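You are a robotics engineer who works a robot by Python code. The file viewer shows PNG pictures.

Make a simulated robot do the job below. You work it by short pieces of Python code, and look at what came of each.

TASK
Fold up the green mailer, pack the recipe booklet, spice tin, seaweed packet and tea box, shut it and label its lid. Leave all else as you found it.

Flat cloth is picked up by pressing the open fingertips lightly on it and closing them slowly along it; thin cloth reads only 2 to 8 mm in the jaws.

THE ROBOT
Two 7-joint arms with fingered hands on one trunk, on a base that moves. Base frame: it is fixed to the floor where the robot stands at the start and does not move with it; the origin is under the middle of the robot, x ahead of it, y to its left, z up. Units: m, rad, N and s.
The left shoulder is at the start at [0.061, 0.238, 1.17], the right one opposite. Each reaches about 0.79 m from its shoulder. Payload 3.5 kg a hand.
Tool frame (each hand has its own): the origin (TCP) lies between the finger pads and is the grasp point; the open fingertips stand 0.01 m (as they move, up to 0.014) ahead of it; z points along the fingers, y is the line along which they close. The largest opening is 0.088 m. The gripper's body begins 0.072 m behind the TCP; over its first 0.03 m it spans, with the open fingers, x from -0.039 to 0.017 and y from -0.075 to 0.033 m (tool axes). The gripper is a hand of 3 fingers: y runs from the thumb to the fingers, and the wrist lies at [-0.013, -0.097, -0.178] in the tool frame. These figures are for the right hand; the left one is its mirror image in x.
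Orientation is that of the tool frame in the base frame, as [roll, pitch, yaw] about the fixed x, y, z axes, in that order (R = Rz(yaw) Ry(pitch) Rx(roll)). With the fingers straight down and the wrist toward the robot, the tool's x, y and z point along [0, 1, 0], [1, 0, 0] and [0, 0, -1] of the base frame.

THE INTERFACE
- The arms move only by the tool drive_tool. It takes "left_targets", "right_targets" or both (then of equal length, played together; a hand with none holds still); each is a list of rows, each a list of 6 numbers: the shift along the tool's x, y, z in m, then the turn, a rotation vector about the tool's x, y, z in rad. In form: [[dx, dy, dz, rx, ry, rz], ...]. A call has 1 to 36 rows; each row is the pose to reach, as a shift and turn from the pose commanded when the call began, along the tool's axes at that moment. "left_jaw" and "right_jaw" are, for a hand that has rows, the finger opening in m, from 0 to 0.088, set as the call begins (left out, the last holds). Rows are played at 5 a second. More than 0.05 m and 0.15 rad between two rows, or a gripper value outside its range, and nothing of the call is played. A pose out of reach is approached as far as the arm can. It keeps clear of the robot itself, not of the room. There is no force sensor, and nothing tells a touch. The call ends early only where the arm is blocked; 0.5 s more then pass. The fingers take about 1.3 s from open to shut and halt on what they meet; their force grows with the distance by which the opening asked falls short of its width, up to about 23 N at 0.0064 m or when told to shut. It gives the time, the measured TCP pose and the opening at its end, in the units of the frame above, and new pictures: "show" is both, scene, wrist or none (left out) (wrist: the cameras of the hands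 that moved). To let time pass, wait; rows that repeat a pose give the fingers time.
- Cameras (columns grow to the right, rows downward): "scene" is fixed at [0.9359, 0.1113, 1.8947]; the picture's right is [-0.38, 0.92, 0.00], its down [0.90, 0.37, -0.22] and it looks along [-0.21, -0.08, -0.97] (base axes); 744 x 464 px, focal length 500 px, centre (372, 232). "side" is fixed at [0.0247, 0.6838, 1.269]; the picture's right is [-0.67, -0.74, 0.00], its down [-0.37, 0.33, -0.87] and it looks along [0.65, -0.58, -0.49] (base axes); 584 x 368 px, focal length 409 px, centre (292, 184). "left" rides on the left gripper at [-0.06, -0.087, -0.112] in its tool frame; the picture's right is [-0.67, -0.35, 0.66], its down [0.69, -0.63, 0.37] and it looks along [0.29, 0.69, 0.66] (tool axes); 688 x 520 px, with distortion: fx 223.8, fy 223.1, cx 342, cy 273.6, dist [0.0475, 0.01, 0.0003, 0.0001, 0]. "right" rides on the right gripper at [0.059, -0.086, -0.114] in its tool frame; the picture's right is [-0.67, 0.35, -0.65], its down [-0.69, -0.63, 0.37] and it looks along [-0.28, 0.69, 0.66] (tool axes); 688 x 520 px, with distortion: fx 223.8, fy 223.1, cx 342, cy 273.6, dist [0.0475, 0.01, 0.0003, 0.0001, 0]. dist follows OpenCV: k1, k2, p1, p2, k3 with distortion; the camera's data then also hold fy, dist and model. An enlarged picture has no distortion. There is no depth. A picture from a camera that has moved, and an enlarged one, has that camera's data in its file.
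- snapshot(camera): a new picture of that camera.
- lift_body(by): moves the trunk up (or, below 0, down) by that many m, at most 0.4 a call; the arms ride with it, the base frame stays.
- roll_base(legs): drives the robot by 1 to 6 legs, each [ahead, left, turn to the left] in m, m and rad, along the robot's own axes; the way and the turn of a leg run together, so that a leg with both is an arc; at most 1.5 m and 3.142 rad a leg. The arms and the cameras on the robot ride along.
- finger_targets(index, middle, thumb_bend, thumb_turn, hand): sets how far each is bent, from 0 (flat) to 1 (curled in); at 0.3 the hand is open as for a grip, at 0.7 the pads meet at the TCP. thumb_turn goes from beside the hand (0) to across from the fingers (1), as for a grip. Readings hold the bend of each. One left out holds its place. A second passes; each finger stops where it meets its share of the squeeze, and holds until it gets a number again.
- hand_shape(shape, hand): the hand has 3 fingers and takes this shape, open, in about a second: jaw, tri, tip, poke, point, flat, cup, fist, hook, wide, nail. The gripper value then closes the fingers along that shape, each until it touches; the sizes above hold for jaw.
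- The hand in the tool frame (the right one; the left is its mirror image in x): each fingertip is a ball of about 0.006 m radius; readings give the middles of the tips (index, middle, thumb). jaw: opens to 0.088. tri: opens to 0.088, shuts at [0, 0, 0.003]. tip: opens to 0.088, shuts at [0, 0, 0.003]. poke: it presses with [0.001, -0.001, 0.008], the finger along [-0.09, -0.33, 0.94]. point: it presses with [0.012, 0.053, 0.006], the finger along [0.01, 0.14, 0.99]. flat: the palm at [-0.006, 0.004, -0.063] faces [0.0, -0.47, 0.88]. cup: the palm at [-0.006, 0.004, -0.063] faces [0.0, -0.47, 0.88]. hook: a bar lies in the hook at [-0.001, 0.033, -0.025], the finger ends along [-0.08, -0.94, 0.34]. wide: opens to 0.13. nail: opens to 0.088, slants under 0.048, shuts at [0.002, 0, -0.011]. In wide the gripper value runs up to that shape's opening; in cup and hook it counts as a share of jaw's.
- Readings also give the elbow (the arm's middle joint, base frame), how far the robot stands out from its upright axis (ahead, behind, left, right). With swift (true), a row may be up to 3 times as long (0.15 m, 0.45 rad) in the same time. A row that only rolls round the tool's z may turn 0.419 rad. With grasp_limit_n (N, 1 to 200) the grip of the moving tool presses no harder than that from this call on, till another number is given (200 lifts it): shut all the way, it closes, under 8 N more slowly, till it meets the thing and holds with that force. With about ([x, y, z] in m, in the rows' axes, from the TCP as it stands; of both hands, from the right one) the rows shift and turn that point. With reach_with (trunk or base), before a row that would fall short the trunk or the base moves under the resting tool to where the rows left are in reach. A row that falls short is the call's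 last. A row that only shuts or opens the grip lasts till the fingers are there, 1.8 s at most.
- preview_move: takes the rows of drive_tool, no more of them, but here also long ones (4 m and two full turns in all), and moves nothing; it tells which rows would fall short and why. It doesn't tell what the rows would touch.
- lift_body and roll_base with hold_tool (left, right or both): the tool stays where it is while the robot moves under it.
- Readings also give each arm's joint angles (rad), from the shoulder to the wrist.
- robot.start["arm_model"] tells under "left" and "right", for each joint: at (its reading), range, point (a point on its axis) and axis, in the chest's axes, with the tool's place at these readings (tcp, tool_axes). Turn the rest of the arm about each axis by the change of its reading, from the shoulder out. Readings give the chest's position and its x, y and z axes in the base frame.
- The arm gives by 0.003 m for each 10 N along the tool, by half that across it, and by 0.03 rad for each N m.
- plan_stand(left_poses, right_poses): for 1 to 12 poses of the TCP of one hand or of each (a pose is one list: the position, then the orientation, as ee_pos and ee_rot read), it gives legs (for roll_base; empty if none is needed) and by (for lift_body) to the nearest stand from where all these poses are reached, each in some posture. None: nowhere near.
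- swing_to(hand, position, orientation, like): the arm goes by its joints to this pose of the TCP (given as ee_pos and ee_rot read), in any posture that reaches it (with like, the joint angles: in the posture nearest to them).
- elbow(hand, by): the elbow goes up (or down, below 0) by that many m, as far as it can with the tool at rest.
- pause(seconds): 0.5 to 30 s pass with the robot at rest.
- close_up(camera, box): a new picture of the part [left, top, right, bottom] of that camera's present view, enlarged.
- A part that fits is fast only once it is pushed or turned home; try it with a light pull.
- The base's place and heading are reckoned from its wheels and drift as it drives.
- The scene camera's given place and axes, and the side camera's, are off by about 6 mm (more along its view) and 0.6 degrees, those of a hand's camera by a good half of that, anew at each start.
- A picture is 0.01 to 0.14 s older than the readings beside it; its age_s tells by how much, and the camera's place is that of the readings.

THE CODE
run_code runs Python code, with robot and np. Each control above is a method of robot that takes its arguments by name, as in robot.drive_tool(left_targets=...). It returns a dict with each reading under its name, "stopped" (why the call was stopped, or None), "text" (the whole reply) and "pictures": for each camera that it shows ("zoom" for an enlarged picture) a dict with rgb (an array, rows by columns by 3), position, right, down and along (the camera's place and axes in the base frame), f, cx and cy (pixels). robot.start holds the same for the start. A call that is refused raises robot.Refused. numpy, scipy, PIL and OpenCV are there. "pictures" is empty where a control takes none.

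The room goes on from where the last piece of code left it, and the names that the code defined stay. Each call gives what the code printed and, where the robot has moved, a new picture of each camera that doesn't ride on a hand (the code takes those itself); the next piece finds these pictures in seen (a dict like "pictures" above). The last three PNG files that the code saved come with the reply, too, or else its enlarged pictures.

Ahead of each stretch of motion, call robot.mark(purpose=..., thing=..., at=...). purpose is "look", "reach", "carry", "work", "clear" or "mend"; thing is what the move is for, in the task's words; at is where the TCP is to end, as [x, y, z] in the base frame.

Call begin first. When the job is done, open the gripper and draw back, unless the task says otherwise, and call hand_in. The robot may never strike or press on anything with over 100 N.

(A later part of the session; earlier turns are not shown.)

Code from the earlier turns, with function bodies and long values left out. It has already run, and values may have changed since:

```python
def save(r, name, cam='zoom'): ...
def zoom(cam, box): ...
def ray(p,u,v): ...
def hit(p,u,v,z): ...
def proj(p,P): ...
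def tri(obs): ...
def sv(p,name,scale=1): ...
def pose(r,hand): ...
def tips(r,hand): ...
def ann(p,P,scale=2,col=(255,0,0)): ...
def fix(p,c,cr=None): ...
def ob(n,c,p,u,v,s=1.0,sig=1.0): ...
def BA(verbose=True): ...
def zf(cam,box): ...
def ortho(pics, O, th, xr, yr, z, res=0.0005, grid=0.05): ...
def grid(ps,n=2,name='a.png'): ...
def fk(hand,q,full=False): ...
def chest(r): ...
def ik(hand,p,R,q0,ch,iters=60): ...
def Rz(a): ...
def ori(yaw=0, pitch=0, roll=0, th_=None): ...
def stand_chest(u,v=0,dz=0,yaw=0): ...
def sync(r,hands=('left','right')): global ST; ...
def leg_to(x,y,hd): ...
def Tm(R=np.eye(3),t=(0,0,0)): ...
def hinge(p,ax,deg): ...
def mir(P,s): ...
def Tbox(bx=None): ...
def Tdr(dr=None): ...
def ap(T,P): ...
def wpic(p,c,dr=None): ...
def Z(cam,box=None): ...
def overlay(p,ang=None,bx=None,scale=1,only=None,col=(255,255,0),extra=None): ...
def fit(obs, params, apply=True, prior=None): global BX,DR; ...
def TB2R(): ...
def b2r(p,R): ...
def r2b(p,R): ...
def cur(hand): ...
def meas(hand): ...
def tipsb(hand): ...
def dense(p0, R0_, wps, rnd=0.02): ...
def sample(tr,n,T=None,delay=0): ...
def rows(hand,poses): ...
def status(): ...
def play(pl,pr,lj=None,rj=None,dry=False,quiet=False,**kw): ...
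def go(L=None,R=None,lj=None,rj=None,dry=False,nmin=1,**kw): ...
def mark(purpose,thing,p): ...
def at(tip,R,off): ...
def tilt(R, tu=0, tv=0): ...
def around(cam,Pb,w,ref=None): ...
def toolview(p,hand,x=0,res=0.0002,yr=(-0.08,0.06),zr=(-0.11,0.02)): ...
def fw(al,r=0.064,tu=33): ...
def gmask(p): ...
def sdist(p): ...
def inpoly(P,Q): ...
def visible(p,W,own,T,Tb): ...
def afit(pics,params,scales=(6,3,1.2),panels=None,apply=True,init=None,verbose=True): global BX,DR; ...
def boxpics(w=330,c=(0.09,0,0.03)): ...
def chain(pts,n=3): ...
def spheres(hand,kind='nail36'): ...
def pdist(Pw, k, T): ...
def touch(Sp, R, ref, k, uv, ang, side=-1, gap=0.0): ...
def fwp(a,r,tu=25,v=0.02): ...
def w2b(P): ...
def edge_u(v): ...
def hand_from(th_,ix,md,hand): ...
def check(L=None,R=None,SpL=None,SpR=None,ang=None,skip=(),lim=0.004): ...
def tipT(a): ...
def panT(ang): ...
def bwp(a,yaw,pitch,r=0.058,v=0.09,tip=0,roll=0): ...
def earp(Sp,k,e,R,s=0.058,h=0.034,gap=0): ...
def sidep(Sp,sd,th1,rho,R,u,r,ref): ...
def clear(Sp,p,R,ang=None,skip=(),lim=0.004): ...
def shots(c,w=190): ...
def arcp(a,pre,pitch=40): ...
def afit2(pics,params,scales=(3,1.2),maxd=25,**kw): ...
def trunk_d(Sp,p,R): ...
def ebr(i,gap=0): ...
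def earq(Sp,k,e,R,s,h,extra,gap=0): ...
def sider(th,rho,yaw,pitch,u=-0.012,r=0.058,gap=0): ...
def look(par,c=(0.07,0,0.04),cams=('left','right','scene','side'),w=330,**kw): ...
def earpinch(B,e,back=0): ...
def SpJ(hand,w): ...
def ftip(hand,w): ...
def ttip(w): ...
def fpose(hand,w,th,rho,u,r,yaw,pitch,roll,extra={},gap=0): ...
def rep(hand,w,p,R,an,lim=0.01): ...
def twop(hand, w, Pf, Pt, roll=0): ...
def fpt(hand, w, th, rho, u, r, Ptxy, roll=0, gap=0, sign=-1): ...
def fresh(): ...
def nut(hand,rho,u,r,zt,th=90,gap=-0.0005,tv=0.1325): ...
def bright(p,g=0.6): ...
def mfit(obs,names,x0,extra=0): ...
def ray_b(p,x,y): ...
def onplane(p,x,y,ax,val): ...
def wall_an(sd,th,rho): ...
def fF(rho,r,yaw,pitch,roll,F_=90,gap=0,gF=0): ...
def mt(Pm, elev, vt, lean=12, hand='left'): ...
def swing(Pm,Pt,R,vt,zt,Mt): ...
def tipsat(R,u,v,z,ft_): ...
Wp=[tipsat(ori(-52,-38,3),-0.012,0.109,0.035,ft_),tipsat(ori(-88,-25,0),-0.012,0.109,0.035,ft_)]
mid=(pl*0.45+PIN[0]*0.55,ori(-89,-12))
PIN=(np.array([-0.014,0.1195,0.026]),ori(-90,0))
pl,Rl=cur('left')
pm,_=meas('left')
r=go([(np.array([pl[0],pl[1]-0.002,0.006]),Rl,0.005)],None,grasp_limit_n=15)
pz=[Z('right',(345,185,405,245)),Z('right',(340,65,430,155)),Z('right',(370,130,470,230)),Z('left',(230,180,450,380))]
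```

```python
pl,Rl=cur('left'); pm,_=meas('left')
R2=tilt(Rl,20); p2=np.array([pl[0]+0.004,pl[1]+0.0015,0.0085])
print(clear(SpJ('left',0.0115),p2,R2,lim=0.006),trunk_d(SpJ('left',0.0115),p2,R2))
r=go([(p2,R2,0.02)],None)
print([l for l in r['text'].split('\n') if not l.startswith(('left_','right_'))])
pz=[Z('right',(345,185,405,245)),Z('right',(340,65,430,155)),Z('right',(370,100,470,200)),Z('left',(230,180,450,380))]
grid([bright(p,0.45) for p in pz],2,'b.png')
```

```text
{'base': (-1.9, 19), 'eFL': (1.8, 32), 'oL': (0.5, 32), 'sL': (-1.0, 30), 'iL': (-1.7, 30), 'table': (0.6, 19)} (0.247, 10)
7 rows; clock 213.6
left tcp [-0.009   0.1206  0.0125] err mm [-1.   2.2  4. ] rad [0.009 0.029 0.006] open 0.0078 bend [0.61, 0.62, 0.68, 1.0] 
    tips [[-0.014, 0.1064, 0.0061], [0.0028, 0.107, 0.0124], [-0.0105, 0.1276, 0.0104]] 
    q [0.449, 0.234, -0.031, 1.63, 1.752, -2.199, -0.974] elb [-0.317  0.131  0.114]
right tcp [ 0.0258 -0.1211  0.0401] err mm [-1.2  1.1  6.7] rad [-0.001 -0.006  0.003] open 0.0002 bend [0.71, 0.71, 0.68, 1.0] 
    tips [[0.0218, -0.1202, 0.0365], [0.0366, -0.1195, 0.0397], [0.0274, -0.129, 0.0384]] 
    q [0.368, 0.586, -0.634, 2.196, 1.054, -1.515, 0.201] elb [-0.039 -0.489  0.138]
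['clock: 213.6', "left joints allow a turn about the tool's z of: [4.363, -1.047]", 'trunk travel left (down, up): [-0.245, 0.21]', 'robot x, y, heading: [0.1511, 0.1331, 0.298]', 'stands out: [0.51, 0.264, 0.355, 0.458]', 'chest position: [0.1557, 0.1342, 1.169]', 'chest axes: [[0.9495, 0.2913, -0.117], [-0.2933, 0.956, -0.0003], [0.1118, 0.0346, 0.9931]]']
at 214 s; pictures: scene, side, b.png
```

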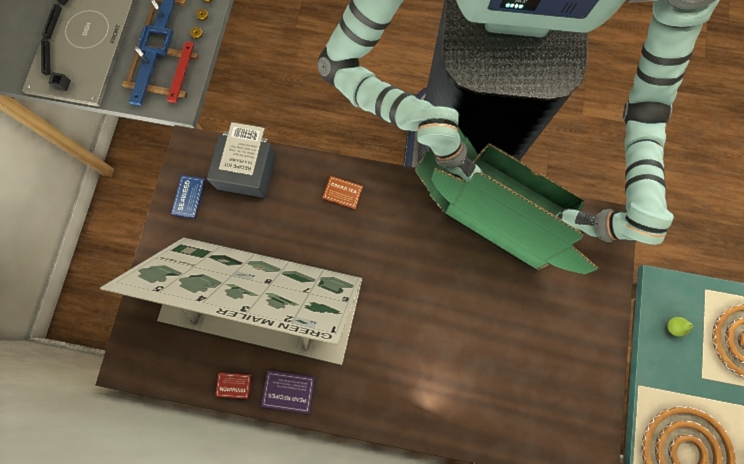

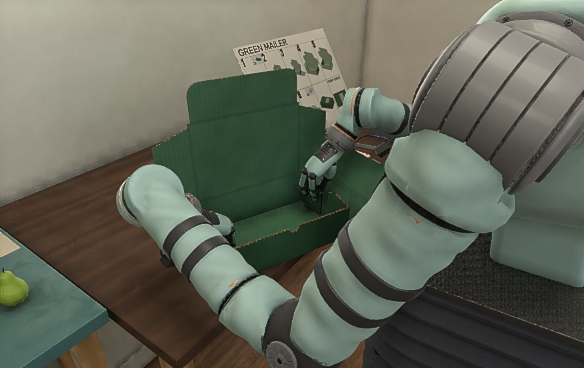

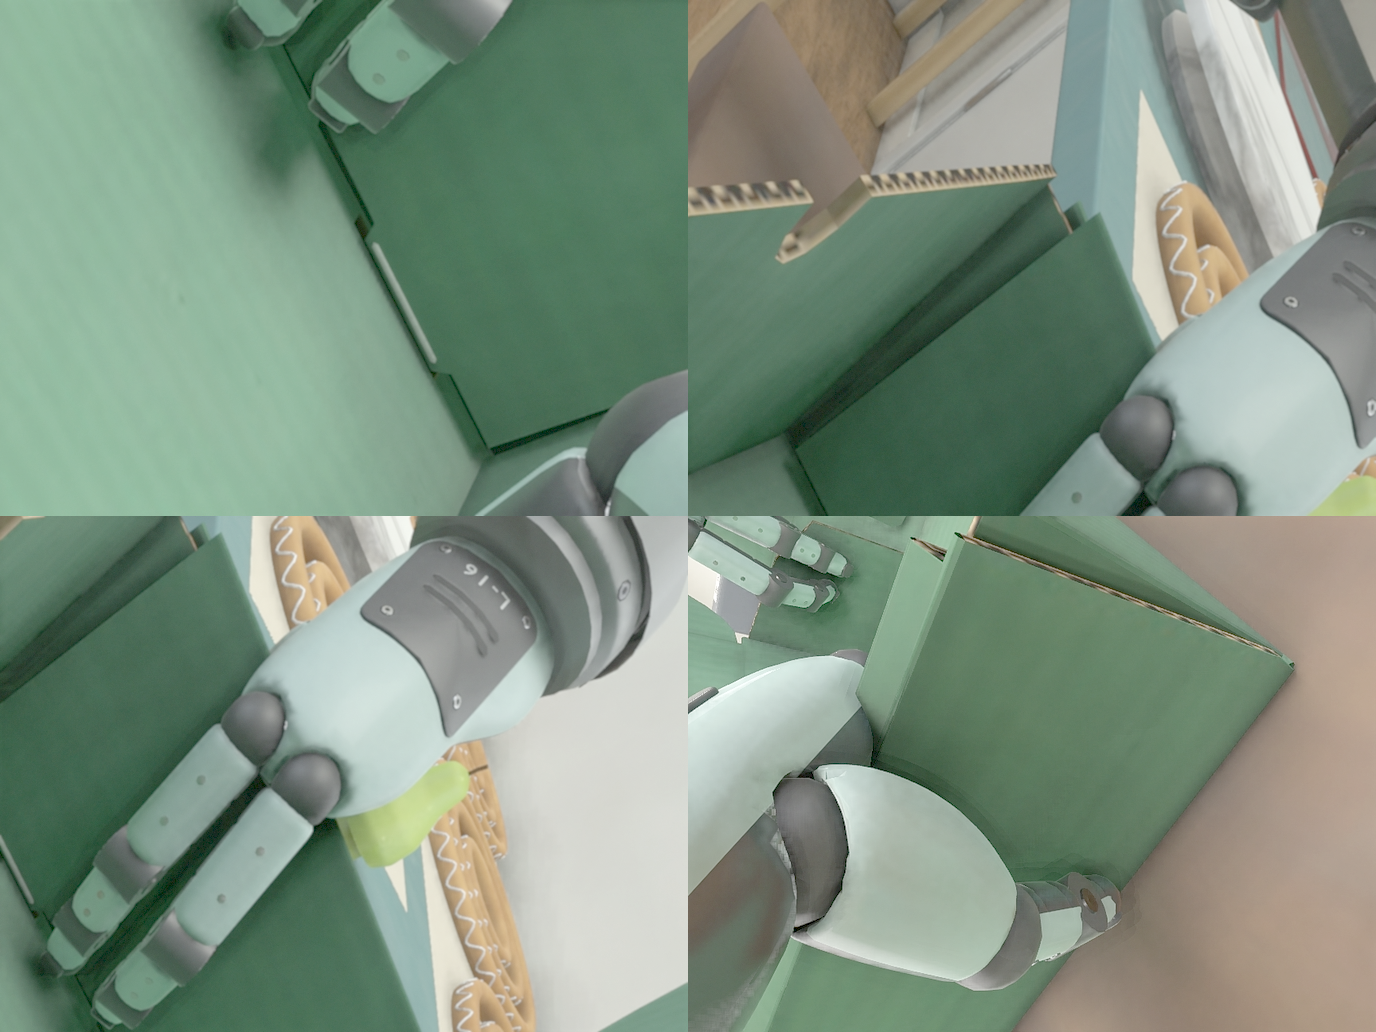

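```python
R3=tilt(ori(-90,6),32); p3=np.array([0.004,0.1175,0.027])
print(clear(SpJ('left',0.0115),p3,R3,lim=0.008),clear(SpJ('left',0.0115),p3-[0,0,0.009],R3,lim=0.004),trunk_d(SpJ('left',0.0115),p3,R3))
mark('mend','mailer left inner wall',p3)
tl=dense(*cur('left'),[(p3,R3,0.025)])
play(sample(tl,5,4,1),None,lj=0.021,quiet=True)
r=play([(p3,R3)],None,lj=0.0,grasp_limit_n=9)
mark('work','mailer left inner wall',p3-[0,0,0.01])
r=go([(p3-[0,0,0.019],R3,0.005)],None)
print([l for l in r['text'].split('\n') if not l.startswith(('left_','right_'))][:2])
pz=[Z('right',(345,185,405,245)),Z('right',(340,65,430,155)),Z('right',(370,100,470,200)),Z('left',(230,180,450,380))]
grid([bright(p,0.45) for p in pz],2,'b.png')
```

```text
{'eFL': (3.8, 30), 'eBL': (2.1, 9), 'oL': (-0.0, 9), 'sL': (-2.7, 30), 'iL': (-2.5, 30)} {'eFL': (-2.1, 30), 'eBL': (2.1, 9), 'oL': (-2.3, 30), 'sL': (-7.7, 30), 'iL': (-8.6, 30)} (0.251, 10)
1 rows; clock 217.3
left tcp [0.0026 0.1192 0.0271] err mm [-1.4  1.7  0.1] rad [ 0.004 -0.003  0.004] open 0.015 bend [0.64, 0.64, 0.65, 1.0] 
    tips [[-0.001, 0.1048, 0.0241], [0.0095, 0.1052, 0.0309], [0.0041, 0.1267, 0.0252]] 
    q [0.396, 0.222, 0.045, 1.646, 1.81, -2.058, -1.265] elb [-0.334  0.125  0.107]
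right tcp [ 0.0259 -0.1209  0.0401] err mm [-1.2  1.2  6.7] rad [-0.001 -0.006  0.003] open 0.0002 bend [0.71, 0.71, 0.68, 1.0] 
    tips [[0.0219, -0.1201, 0.0365], [0.0367, -0.1194, 0.0397], [0.0275, -0.1288, 0.0384]] 
    q [0.368, 0.586, -0.634, 2.197, 1.054, -1.517, 0.202] elb [-0.039 -0.489  0.138]
4 rows; clock 218.6
left tcp [0.003  0.1172 0.0219] err mm [-1.  -0.3 13.9] rad [0.011 0.02  0.015] open 0.014 bend [0.67, 0.65, 0.66, 1.0] 
    tips [[-0.0007, 0.1053, 0.0194], [0.0112, 0.105, 0.026], [0.0074, 0.1258, 0.0208]] 
    q [0.398, 0.265, -0.009, 1.628, 1.794, -1.984, -1.274] elb [-0.339  0.136  0.111]
right tcp [ 0.0253 -0.1202  0.0406] err mm [-1.8  1.9  7.2] rad [ 0.004 -0.005  0.003] open 0.0002 bend [0.71, 0.71, 0.68, 1.0] 
    tips [[0.0212, -0.1194, 0.037], [0.0364, -0.1179, 0.0405], [0.0269, -0.1281, 0.0389]] 
    q [0.368, 0.585, -0.634, 2.189, 1.051, -1.508, 0.194] elb [-0.035 -0.49   0.137]
['clock: 218.6', "left joints allow a turn about the tool's z of: [4.538, -1.222]"]
at 219 s; pictures: scene, side, b.png
```

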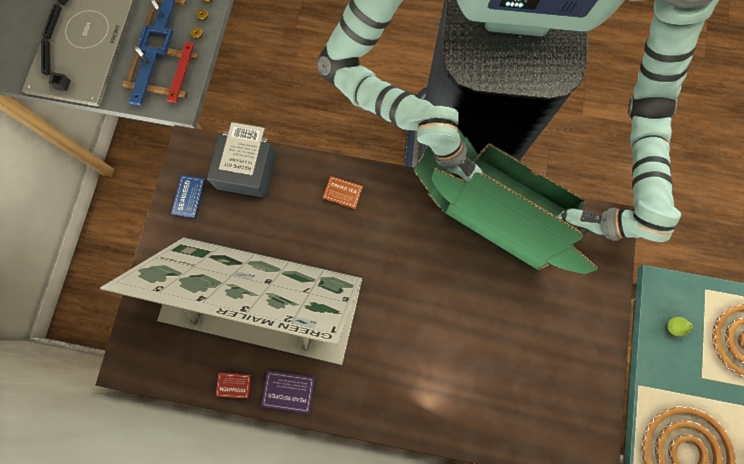

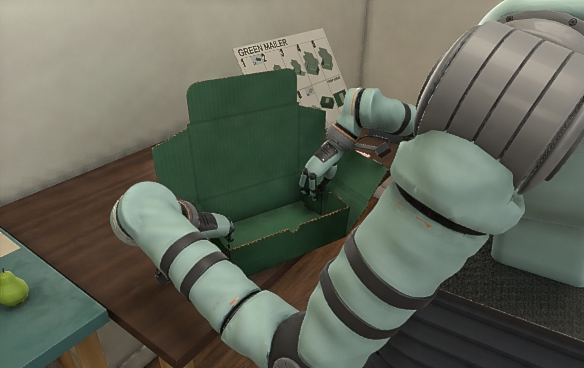

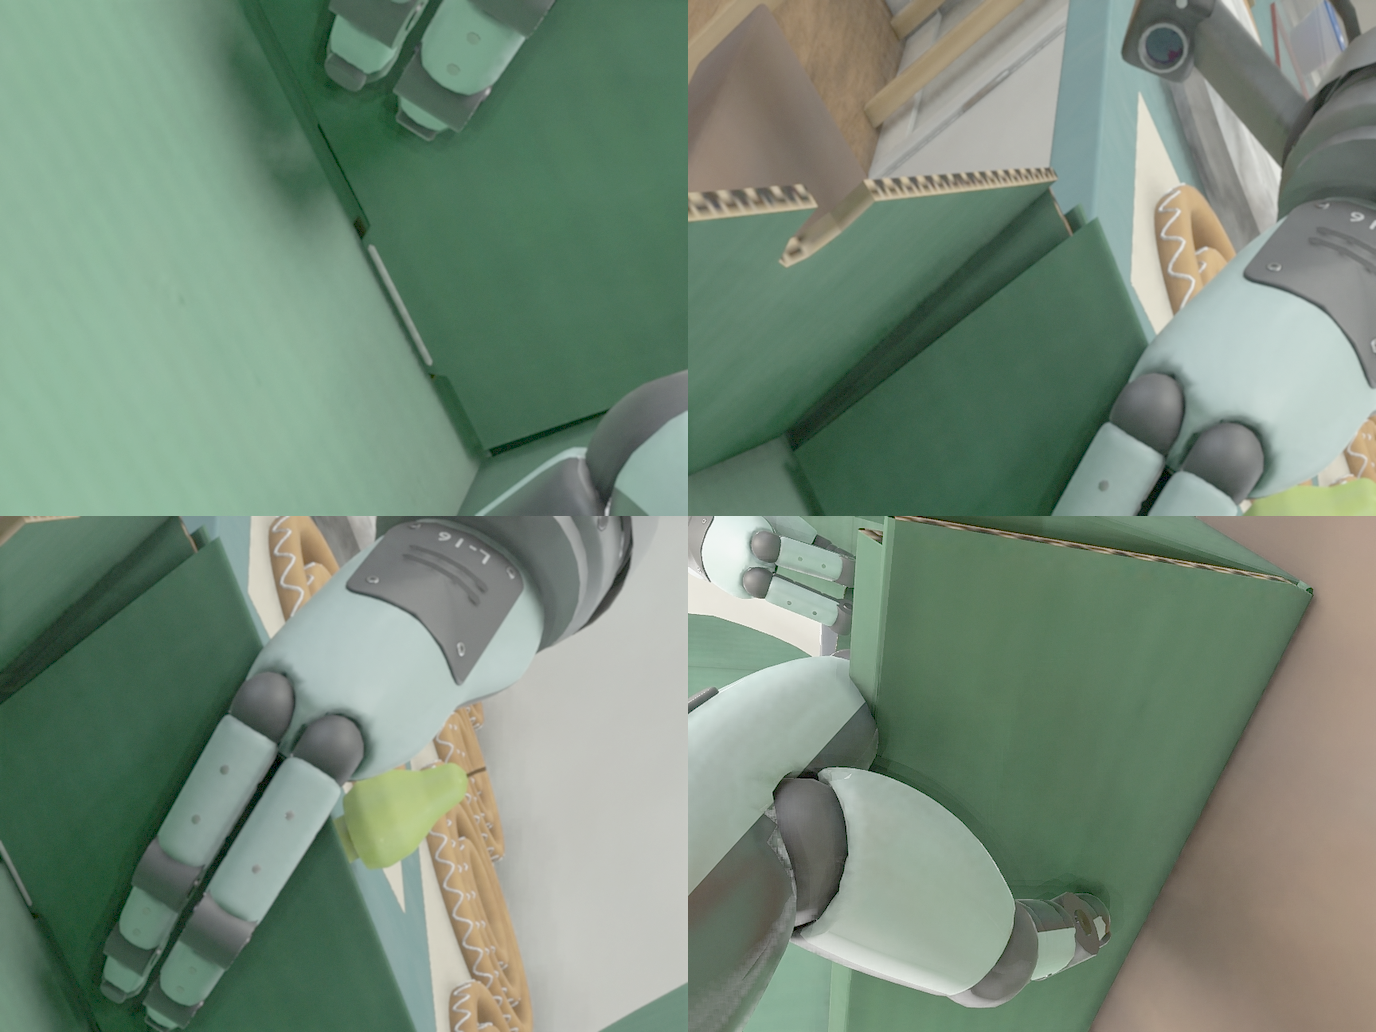

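```python
ps=look(['BX','F','B','oL'])
pz=[Z('left',(265,150,325,210)),Z('right',(322,125,382,185)),Z('right',(380,85,420,125)),Z('right',(420,195,460,235))]
grid([bright(p,0.45) for p in pz],2,'b.png'); print(meas('left')[0],tipsb('left'))
```

```text
BX [ 0.5329  0.2813 -0.183 ] {'F': 85.2, 'B': 89.9, 'oL': 90.1} unfit []
[0.0017 0.1193 0.0219] [[-0.002   0.1074  0.0194]
 [ 0.0099  0.1071  0.026 ]
 [ 0.0061  0.1279  0.0208]]
at 219 s; pictures: a.png, b.png
```

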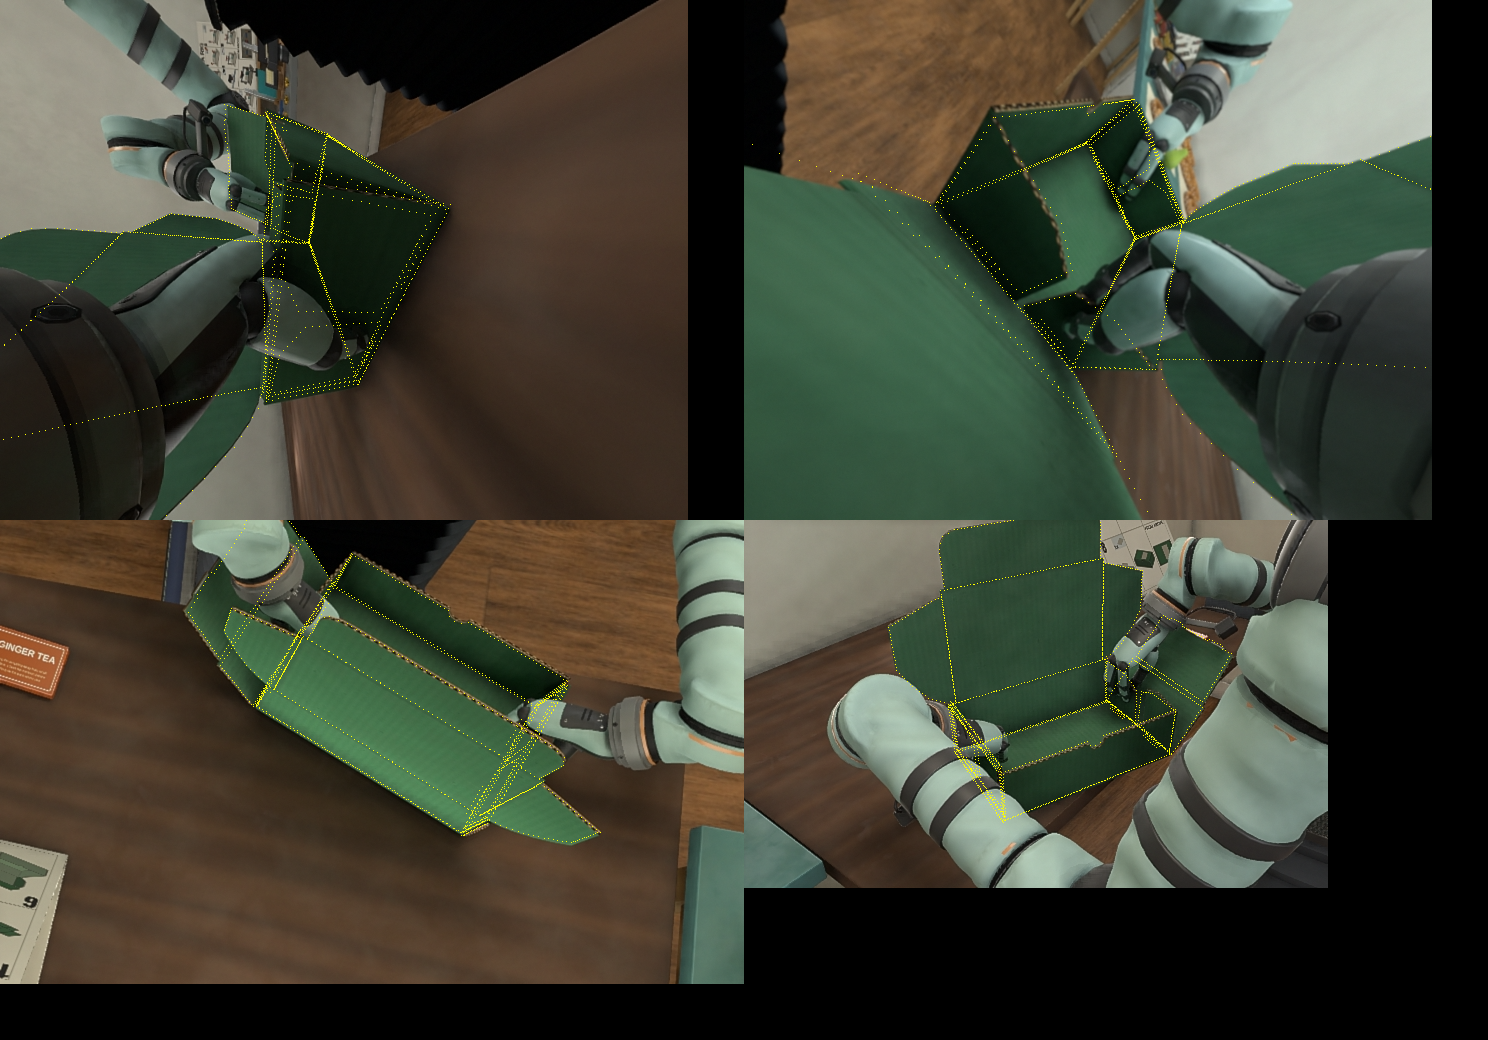

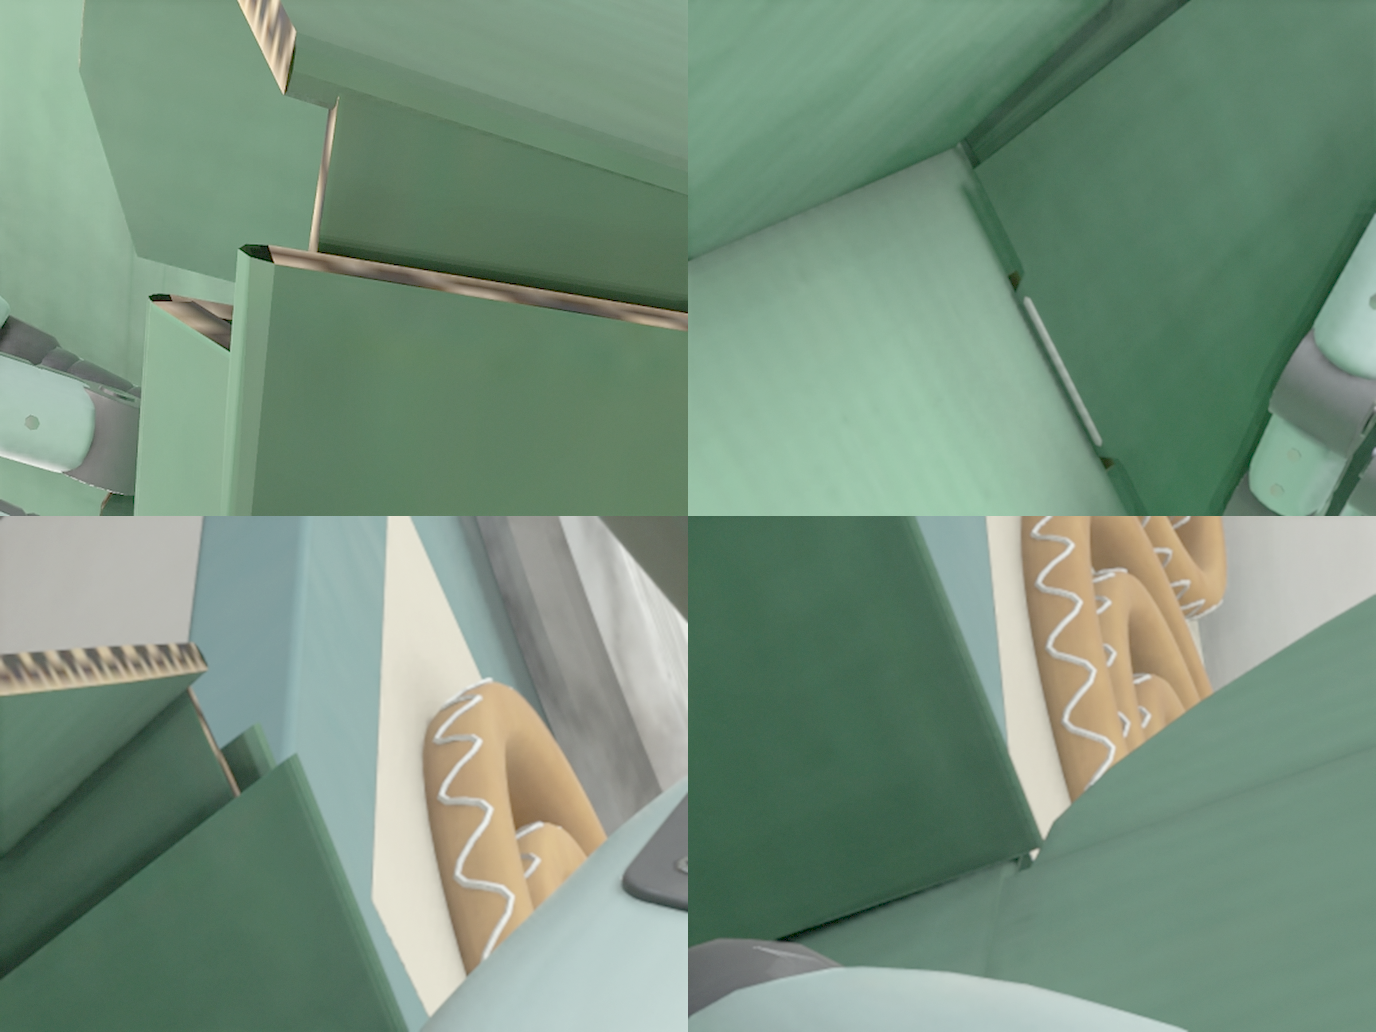

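```python
r=robot.pause(seconds=4); sync(r,()); status(); print([l for l in r['text'].split('\n') if not l.startswith(('left_','right_'))][:2])
ps=look(['F','B','oL'])
pz=[Z('left',(265,150,325,210)),Z('right',(322,125,382,185)),Z('right',(380,85,420,125)),Z('right',(345,185,405,245))]
grid([bright(p,0.45) for p in pz],2,'b.png')
```

```text
left tcp [0.0009 0.1205 0.0215] err mm [-1.8  0.9 13.5] rad [0.013 0.021 0.013] open 0.0143 bend [0.67, 0.65, 0.66, 1.0] 
    tips [[-0.0028, 0.1086, 0.019], [0.0091, 0.1082, 0.0256], [0.0053, 0.1291, 0.0204]] 
    q [0.4, 0.265, -0.012, 1.627, 1.794, -1.986, -1.272] elb [-0.339  0.137  0.11 ]
right tcp [ 0.0244 -0.1182  0.0407] err mm [-1.9  1.8  7.3] rad [ 0.002 -0.005  0.003] open 0.0002 bend [0.71, 0.71, 0.68, 1.0] 
    tips [[0.0204, -0.1174, 0.0371], [0.0355, -0.1159, 0.0406], [0.026, -0.1261, 0.039]] 
    q [0.368, 0.585, -0.634, 2.19, 1.052, -1.51, 0.195] elb [-0.036 -0.491  0.138]
['clock: 222.8', 'trunk travel left (down, up): [-0.245, 0.21]']
BX [ 0.5329  0.2813 -0.183 ] {'F': 85.4, 'B': 89.9, 'oL': 90.1} unfit []
at 223 s; pictures: scene, side, a.png, b.png
```

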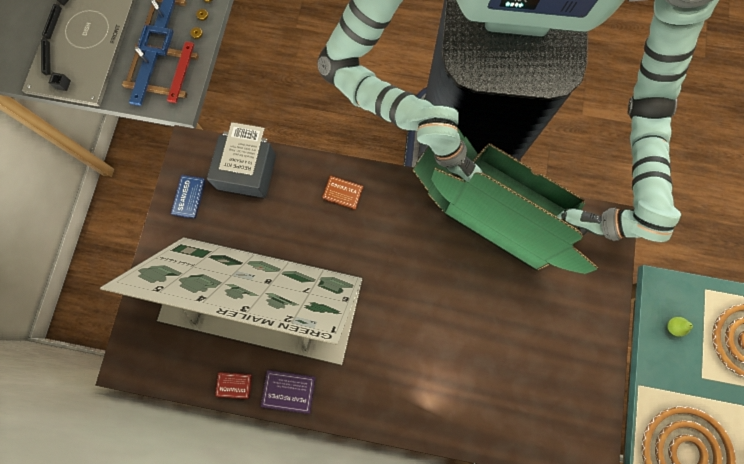

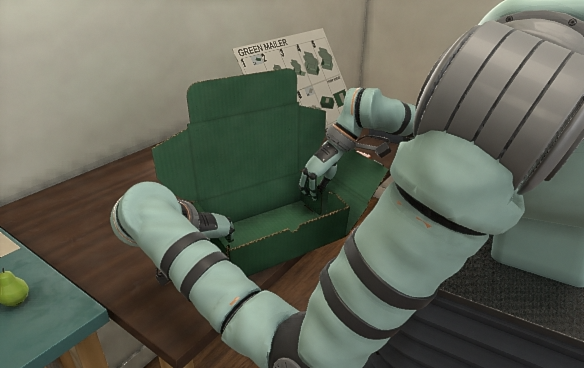

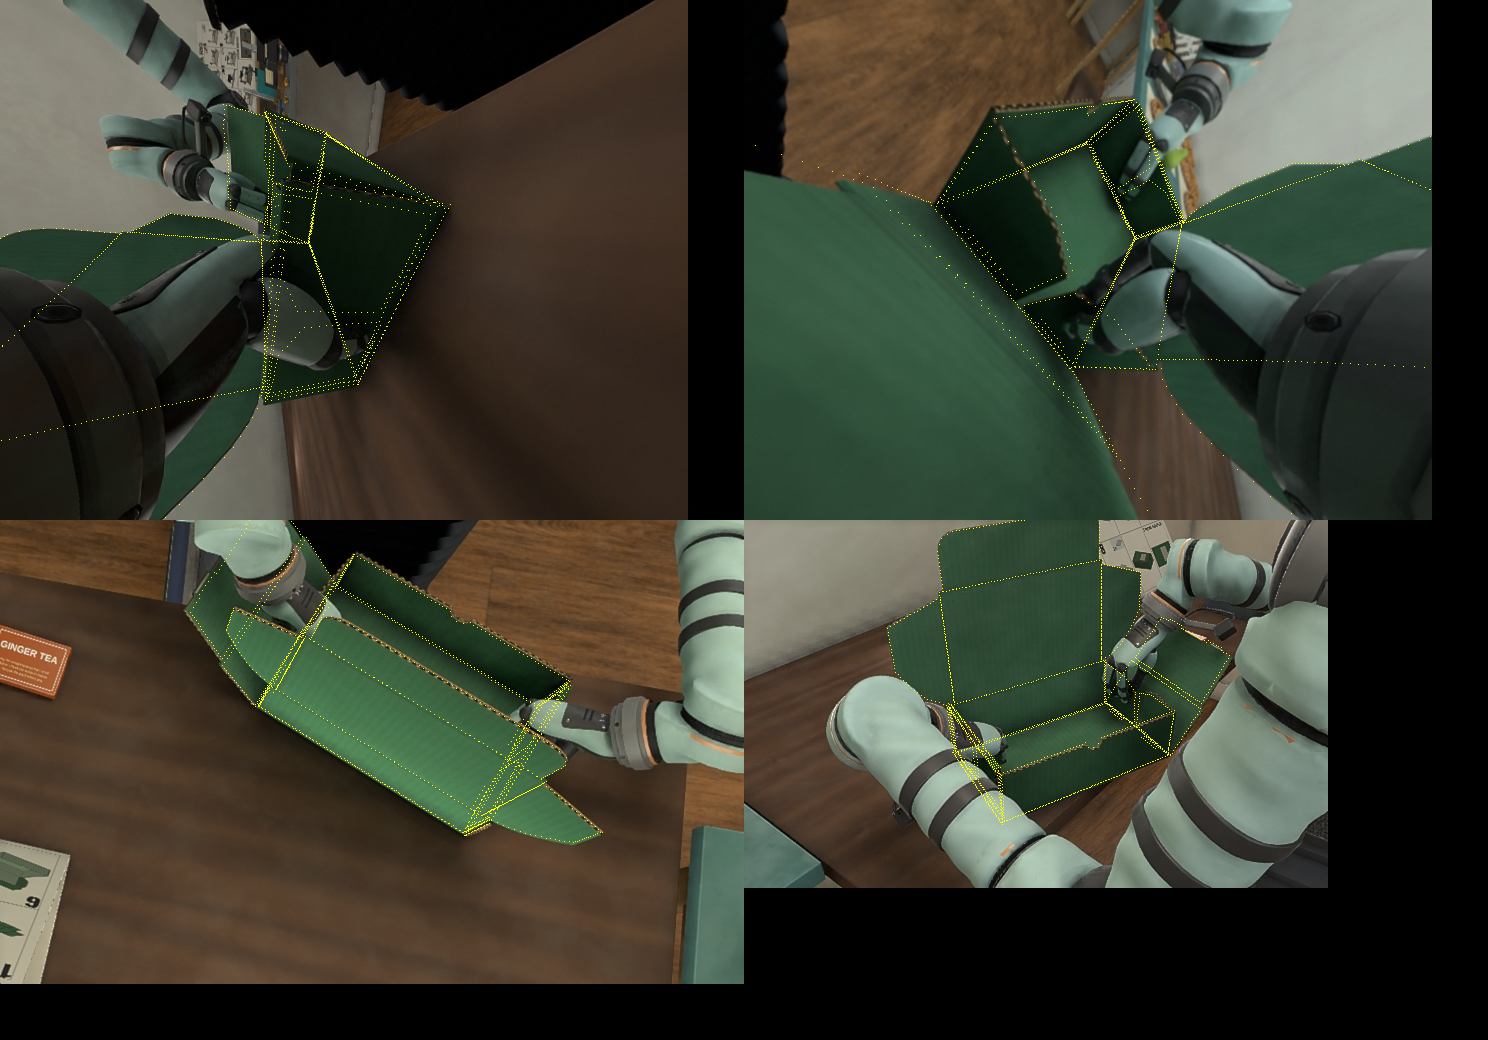

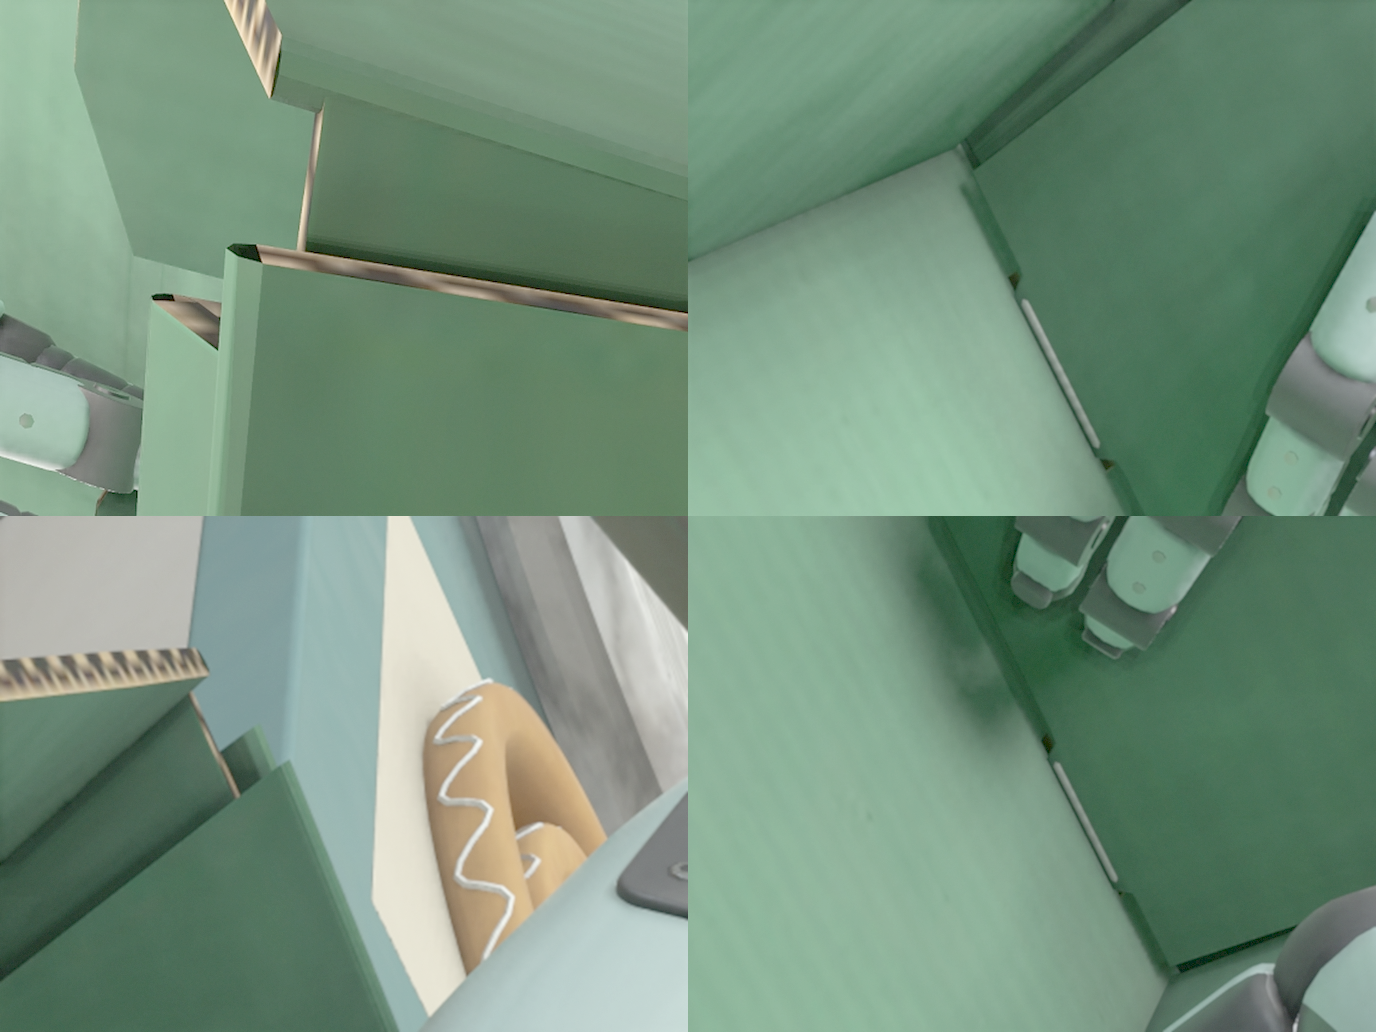

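```python
def txt(r): print([l for l in r['text'].split('\n') if not l.startswith(('left','right','trunk','robot x','stands','chest'))])
pl,Rl=cur('left')
r=play([(pl-[0,0,0.003],Rl)]*20,None,grasp_limit_n=4); txt(r)
pz=[Z('left',(265,150,325,210)),Z('right',(322,125,382,185)),Z('right',(380,85,420,125)),Z('right',(345,185,405,245))]
grid([bright(p,0.45) for p in pz],2,'b.png')
```

```text
20 rows; clock 226.8
left tcp [-0.0001  0.1176  0.0203] err mm [-2.8 -2.  15.3] rad [0.009 0.03  0.011] open 0.0135 bend [0.64, 0.63, 0.66, 1.0] 
    tips [[-0.0038, 0.1037, 0.0165], [0.009, 0.1034, 0.0244], [0.0028, 0.1284, 0.0184]] 
    q [0.403, 0.269, -0.016, 1.616, 1.799, -1.99, -1.271] elb [-0.336  0.135  0.109]
right tcp [ 0.024  -0.1186  0.0407] err mm [-2.2  1.4  7.3] rad [ 0.004 -0.005  0.003] open 0.0002 bend [0.71, 0.71, 0.68, 1.0] 
    tips [[0.02, -0.1177, 0.0371], [0.0352, -0.1163, 0.0406], [0.0257, -0.1265, 0.039]] 
    q [0.368, 0.585, -0.634, 2.189, 1.051, -1.51, 0.195] elb [-0.039 -0.488  0.137]
['clock: 226.8']
at 229 s; pictures: scene, side, b.png
```

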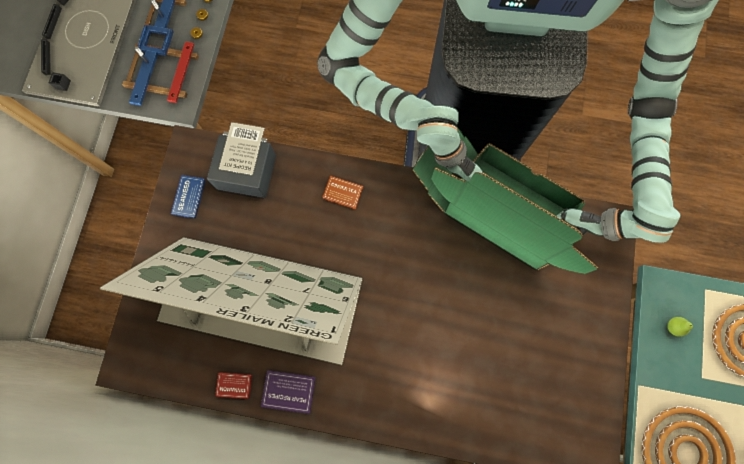

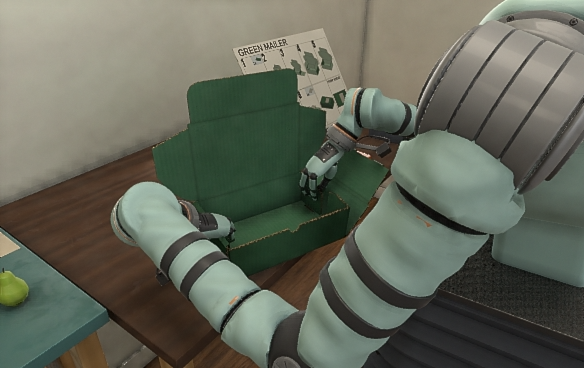

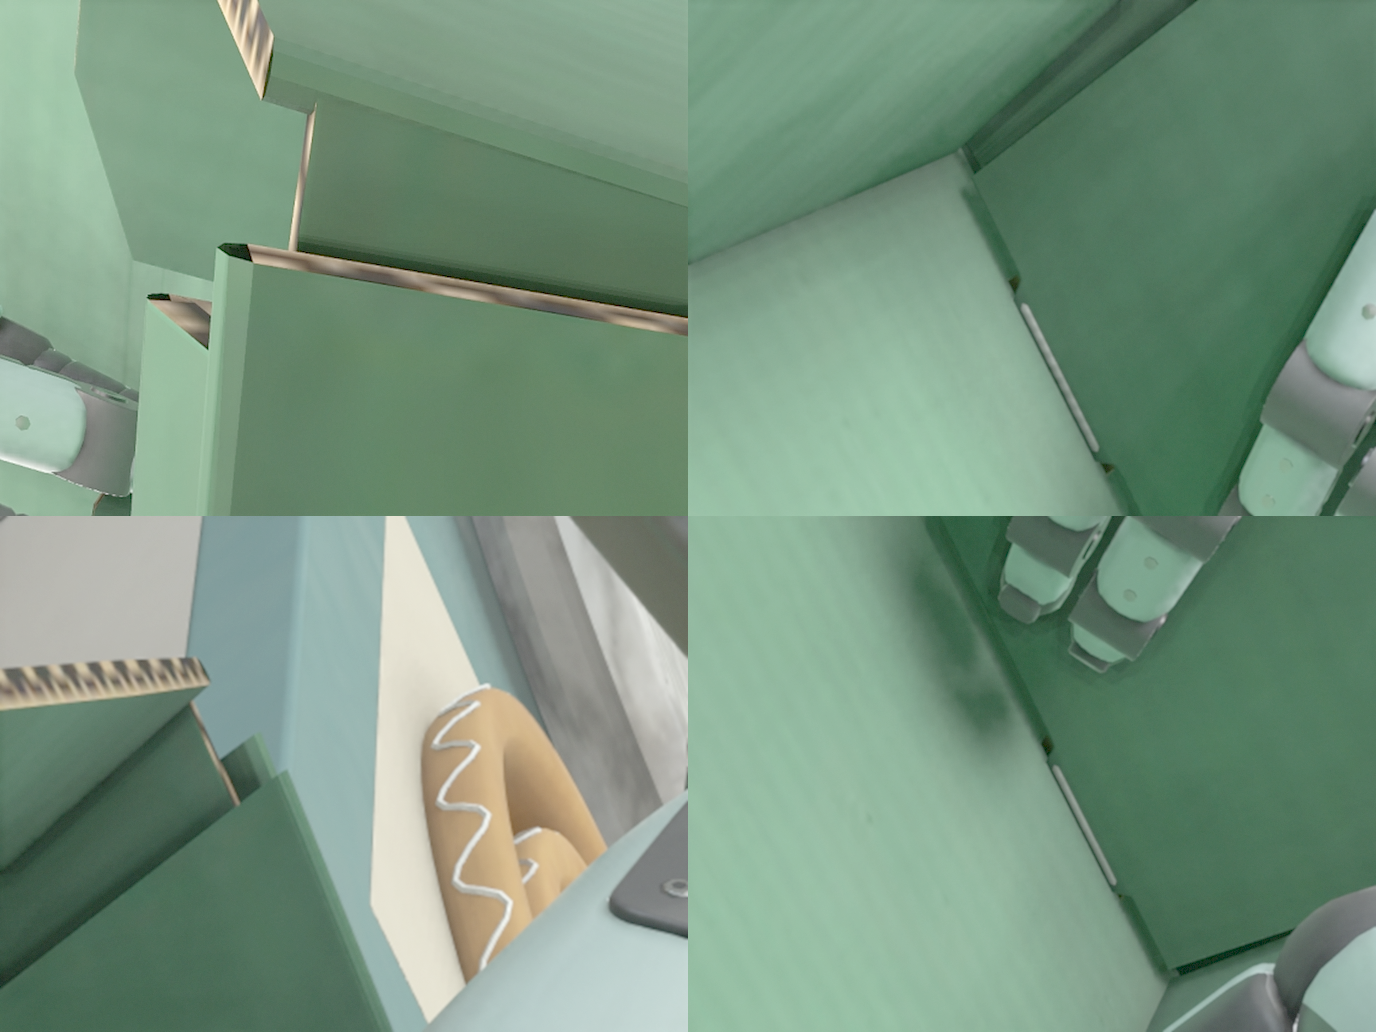

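```python
r=robot.pause(seconds=15); sync(r,()); status(); txt(r)
ps=look(['F','B','oL'])
pz=[Z('left',(265,150,325,210)),Z('right',(322,125,382,185)),Z('right',(380,85,420,125)),Z('right',(345,185,405,245))]
grid([bright(p,0.45) for p in pz],2,'b.png')
```

```text
left tcp [-0.0001  0.1176  0.0202] err mm [-2.8 -2.  15.2] rad [0.009 0.03  0.011] open 0.0135 bend [0.64, 0.63, 0.66, 1.0] 
    tips [[-0.0038, 0.1037, 0.0164], [0.009, 0.1034, 0.0243], [0.0028, 0.1284, 0.0183]] 
    q [0.403, 0.269, -0.016, 1.618, 1.799, -1.99, -1.271] elb [-0.336  0.135  0.109]
right tcp [ 0.0238 -0.1188  0.0403] err mm [-2.5  1.2  6.9] rad [ 0.006 -0.005  0.003] open 0.0002 bend [0.71, 0.71, 0.69, 1.0] 
    tips [[0.0197, -0.118, 0.0367], [0.0335, -0.1158, 0.0399], [0.0249, -0.1258, 0.0386]] 
    q [0.367, 0.586, -0.632, 2.19, 1.052, -1.504, 0.192] elb [-0.037 -0.489  0.135]
['clock: 246.3']
BX [ 0.5329  0.2813 -0.183 ] {'F': 85.0, 'B': 90.0, 'oL': 89.5} unfit []
at 252 s; pictures: scene, side, a.png, b.png
```

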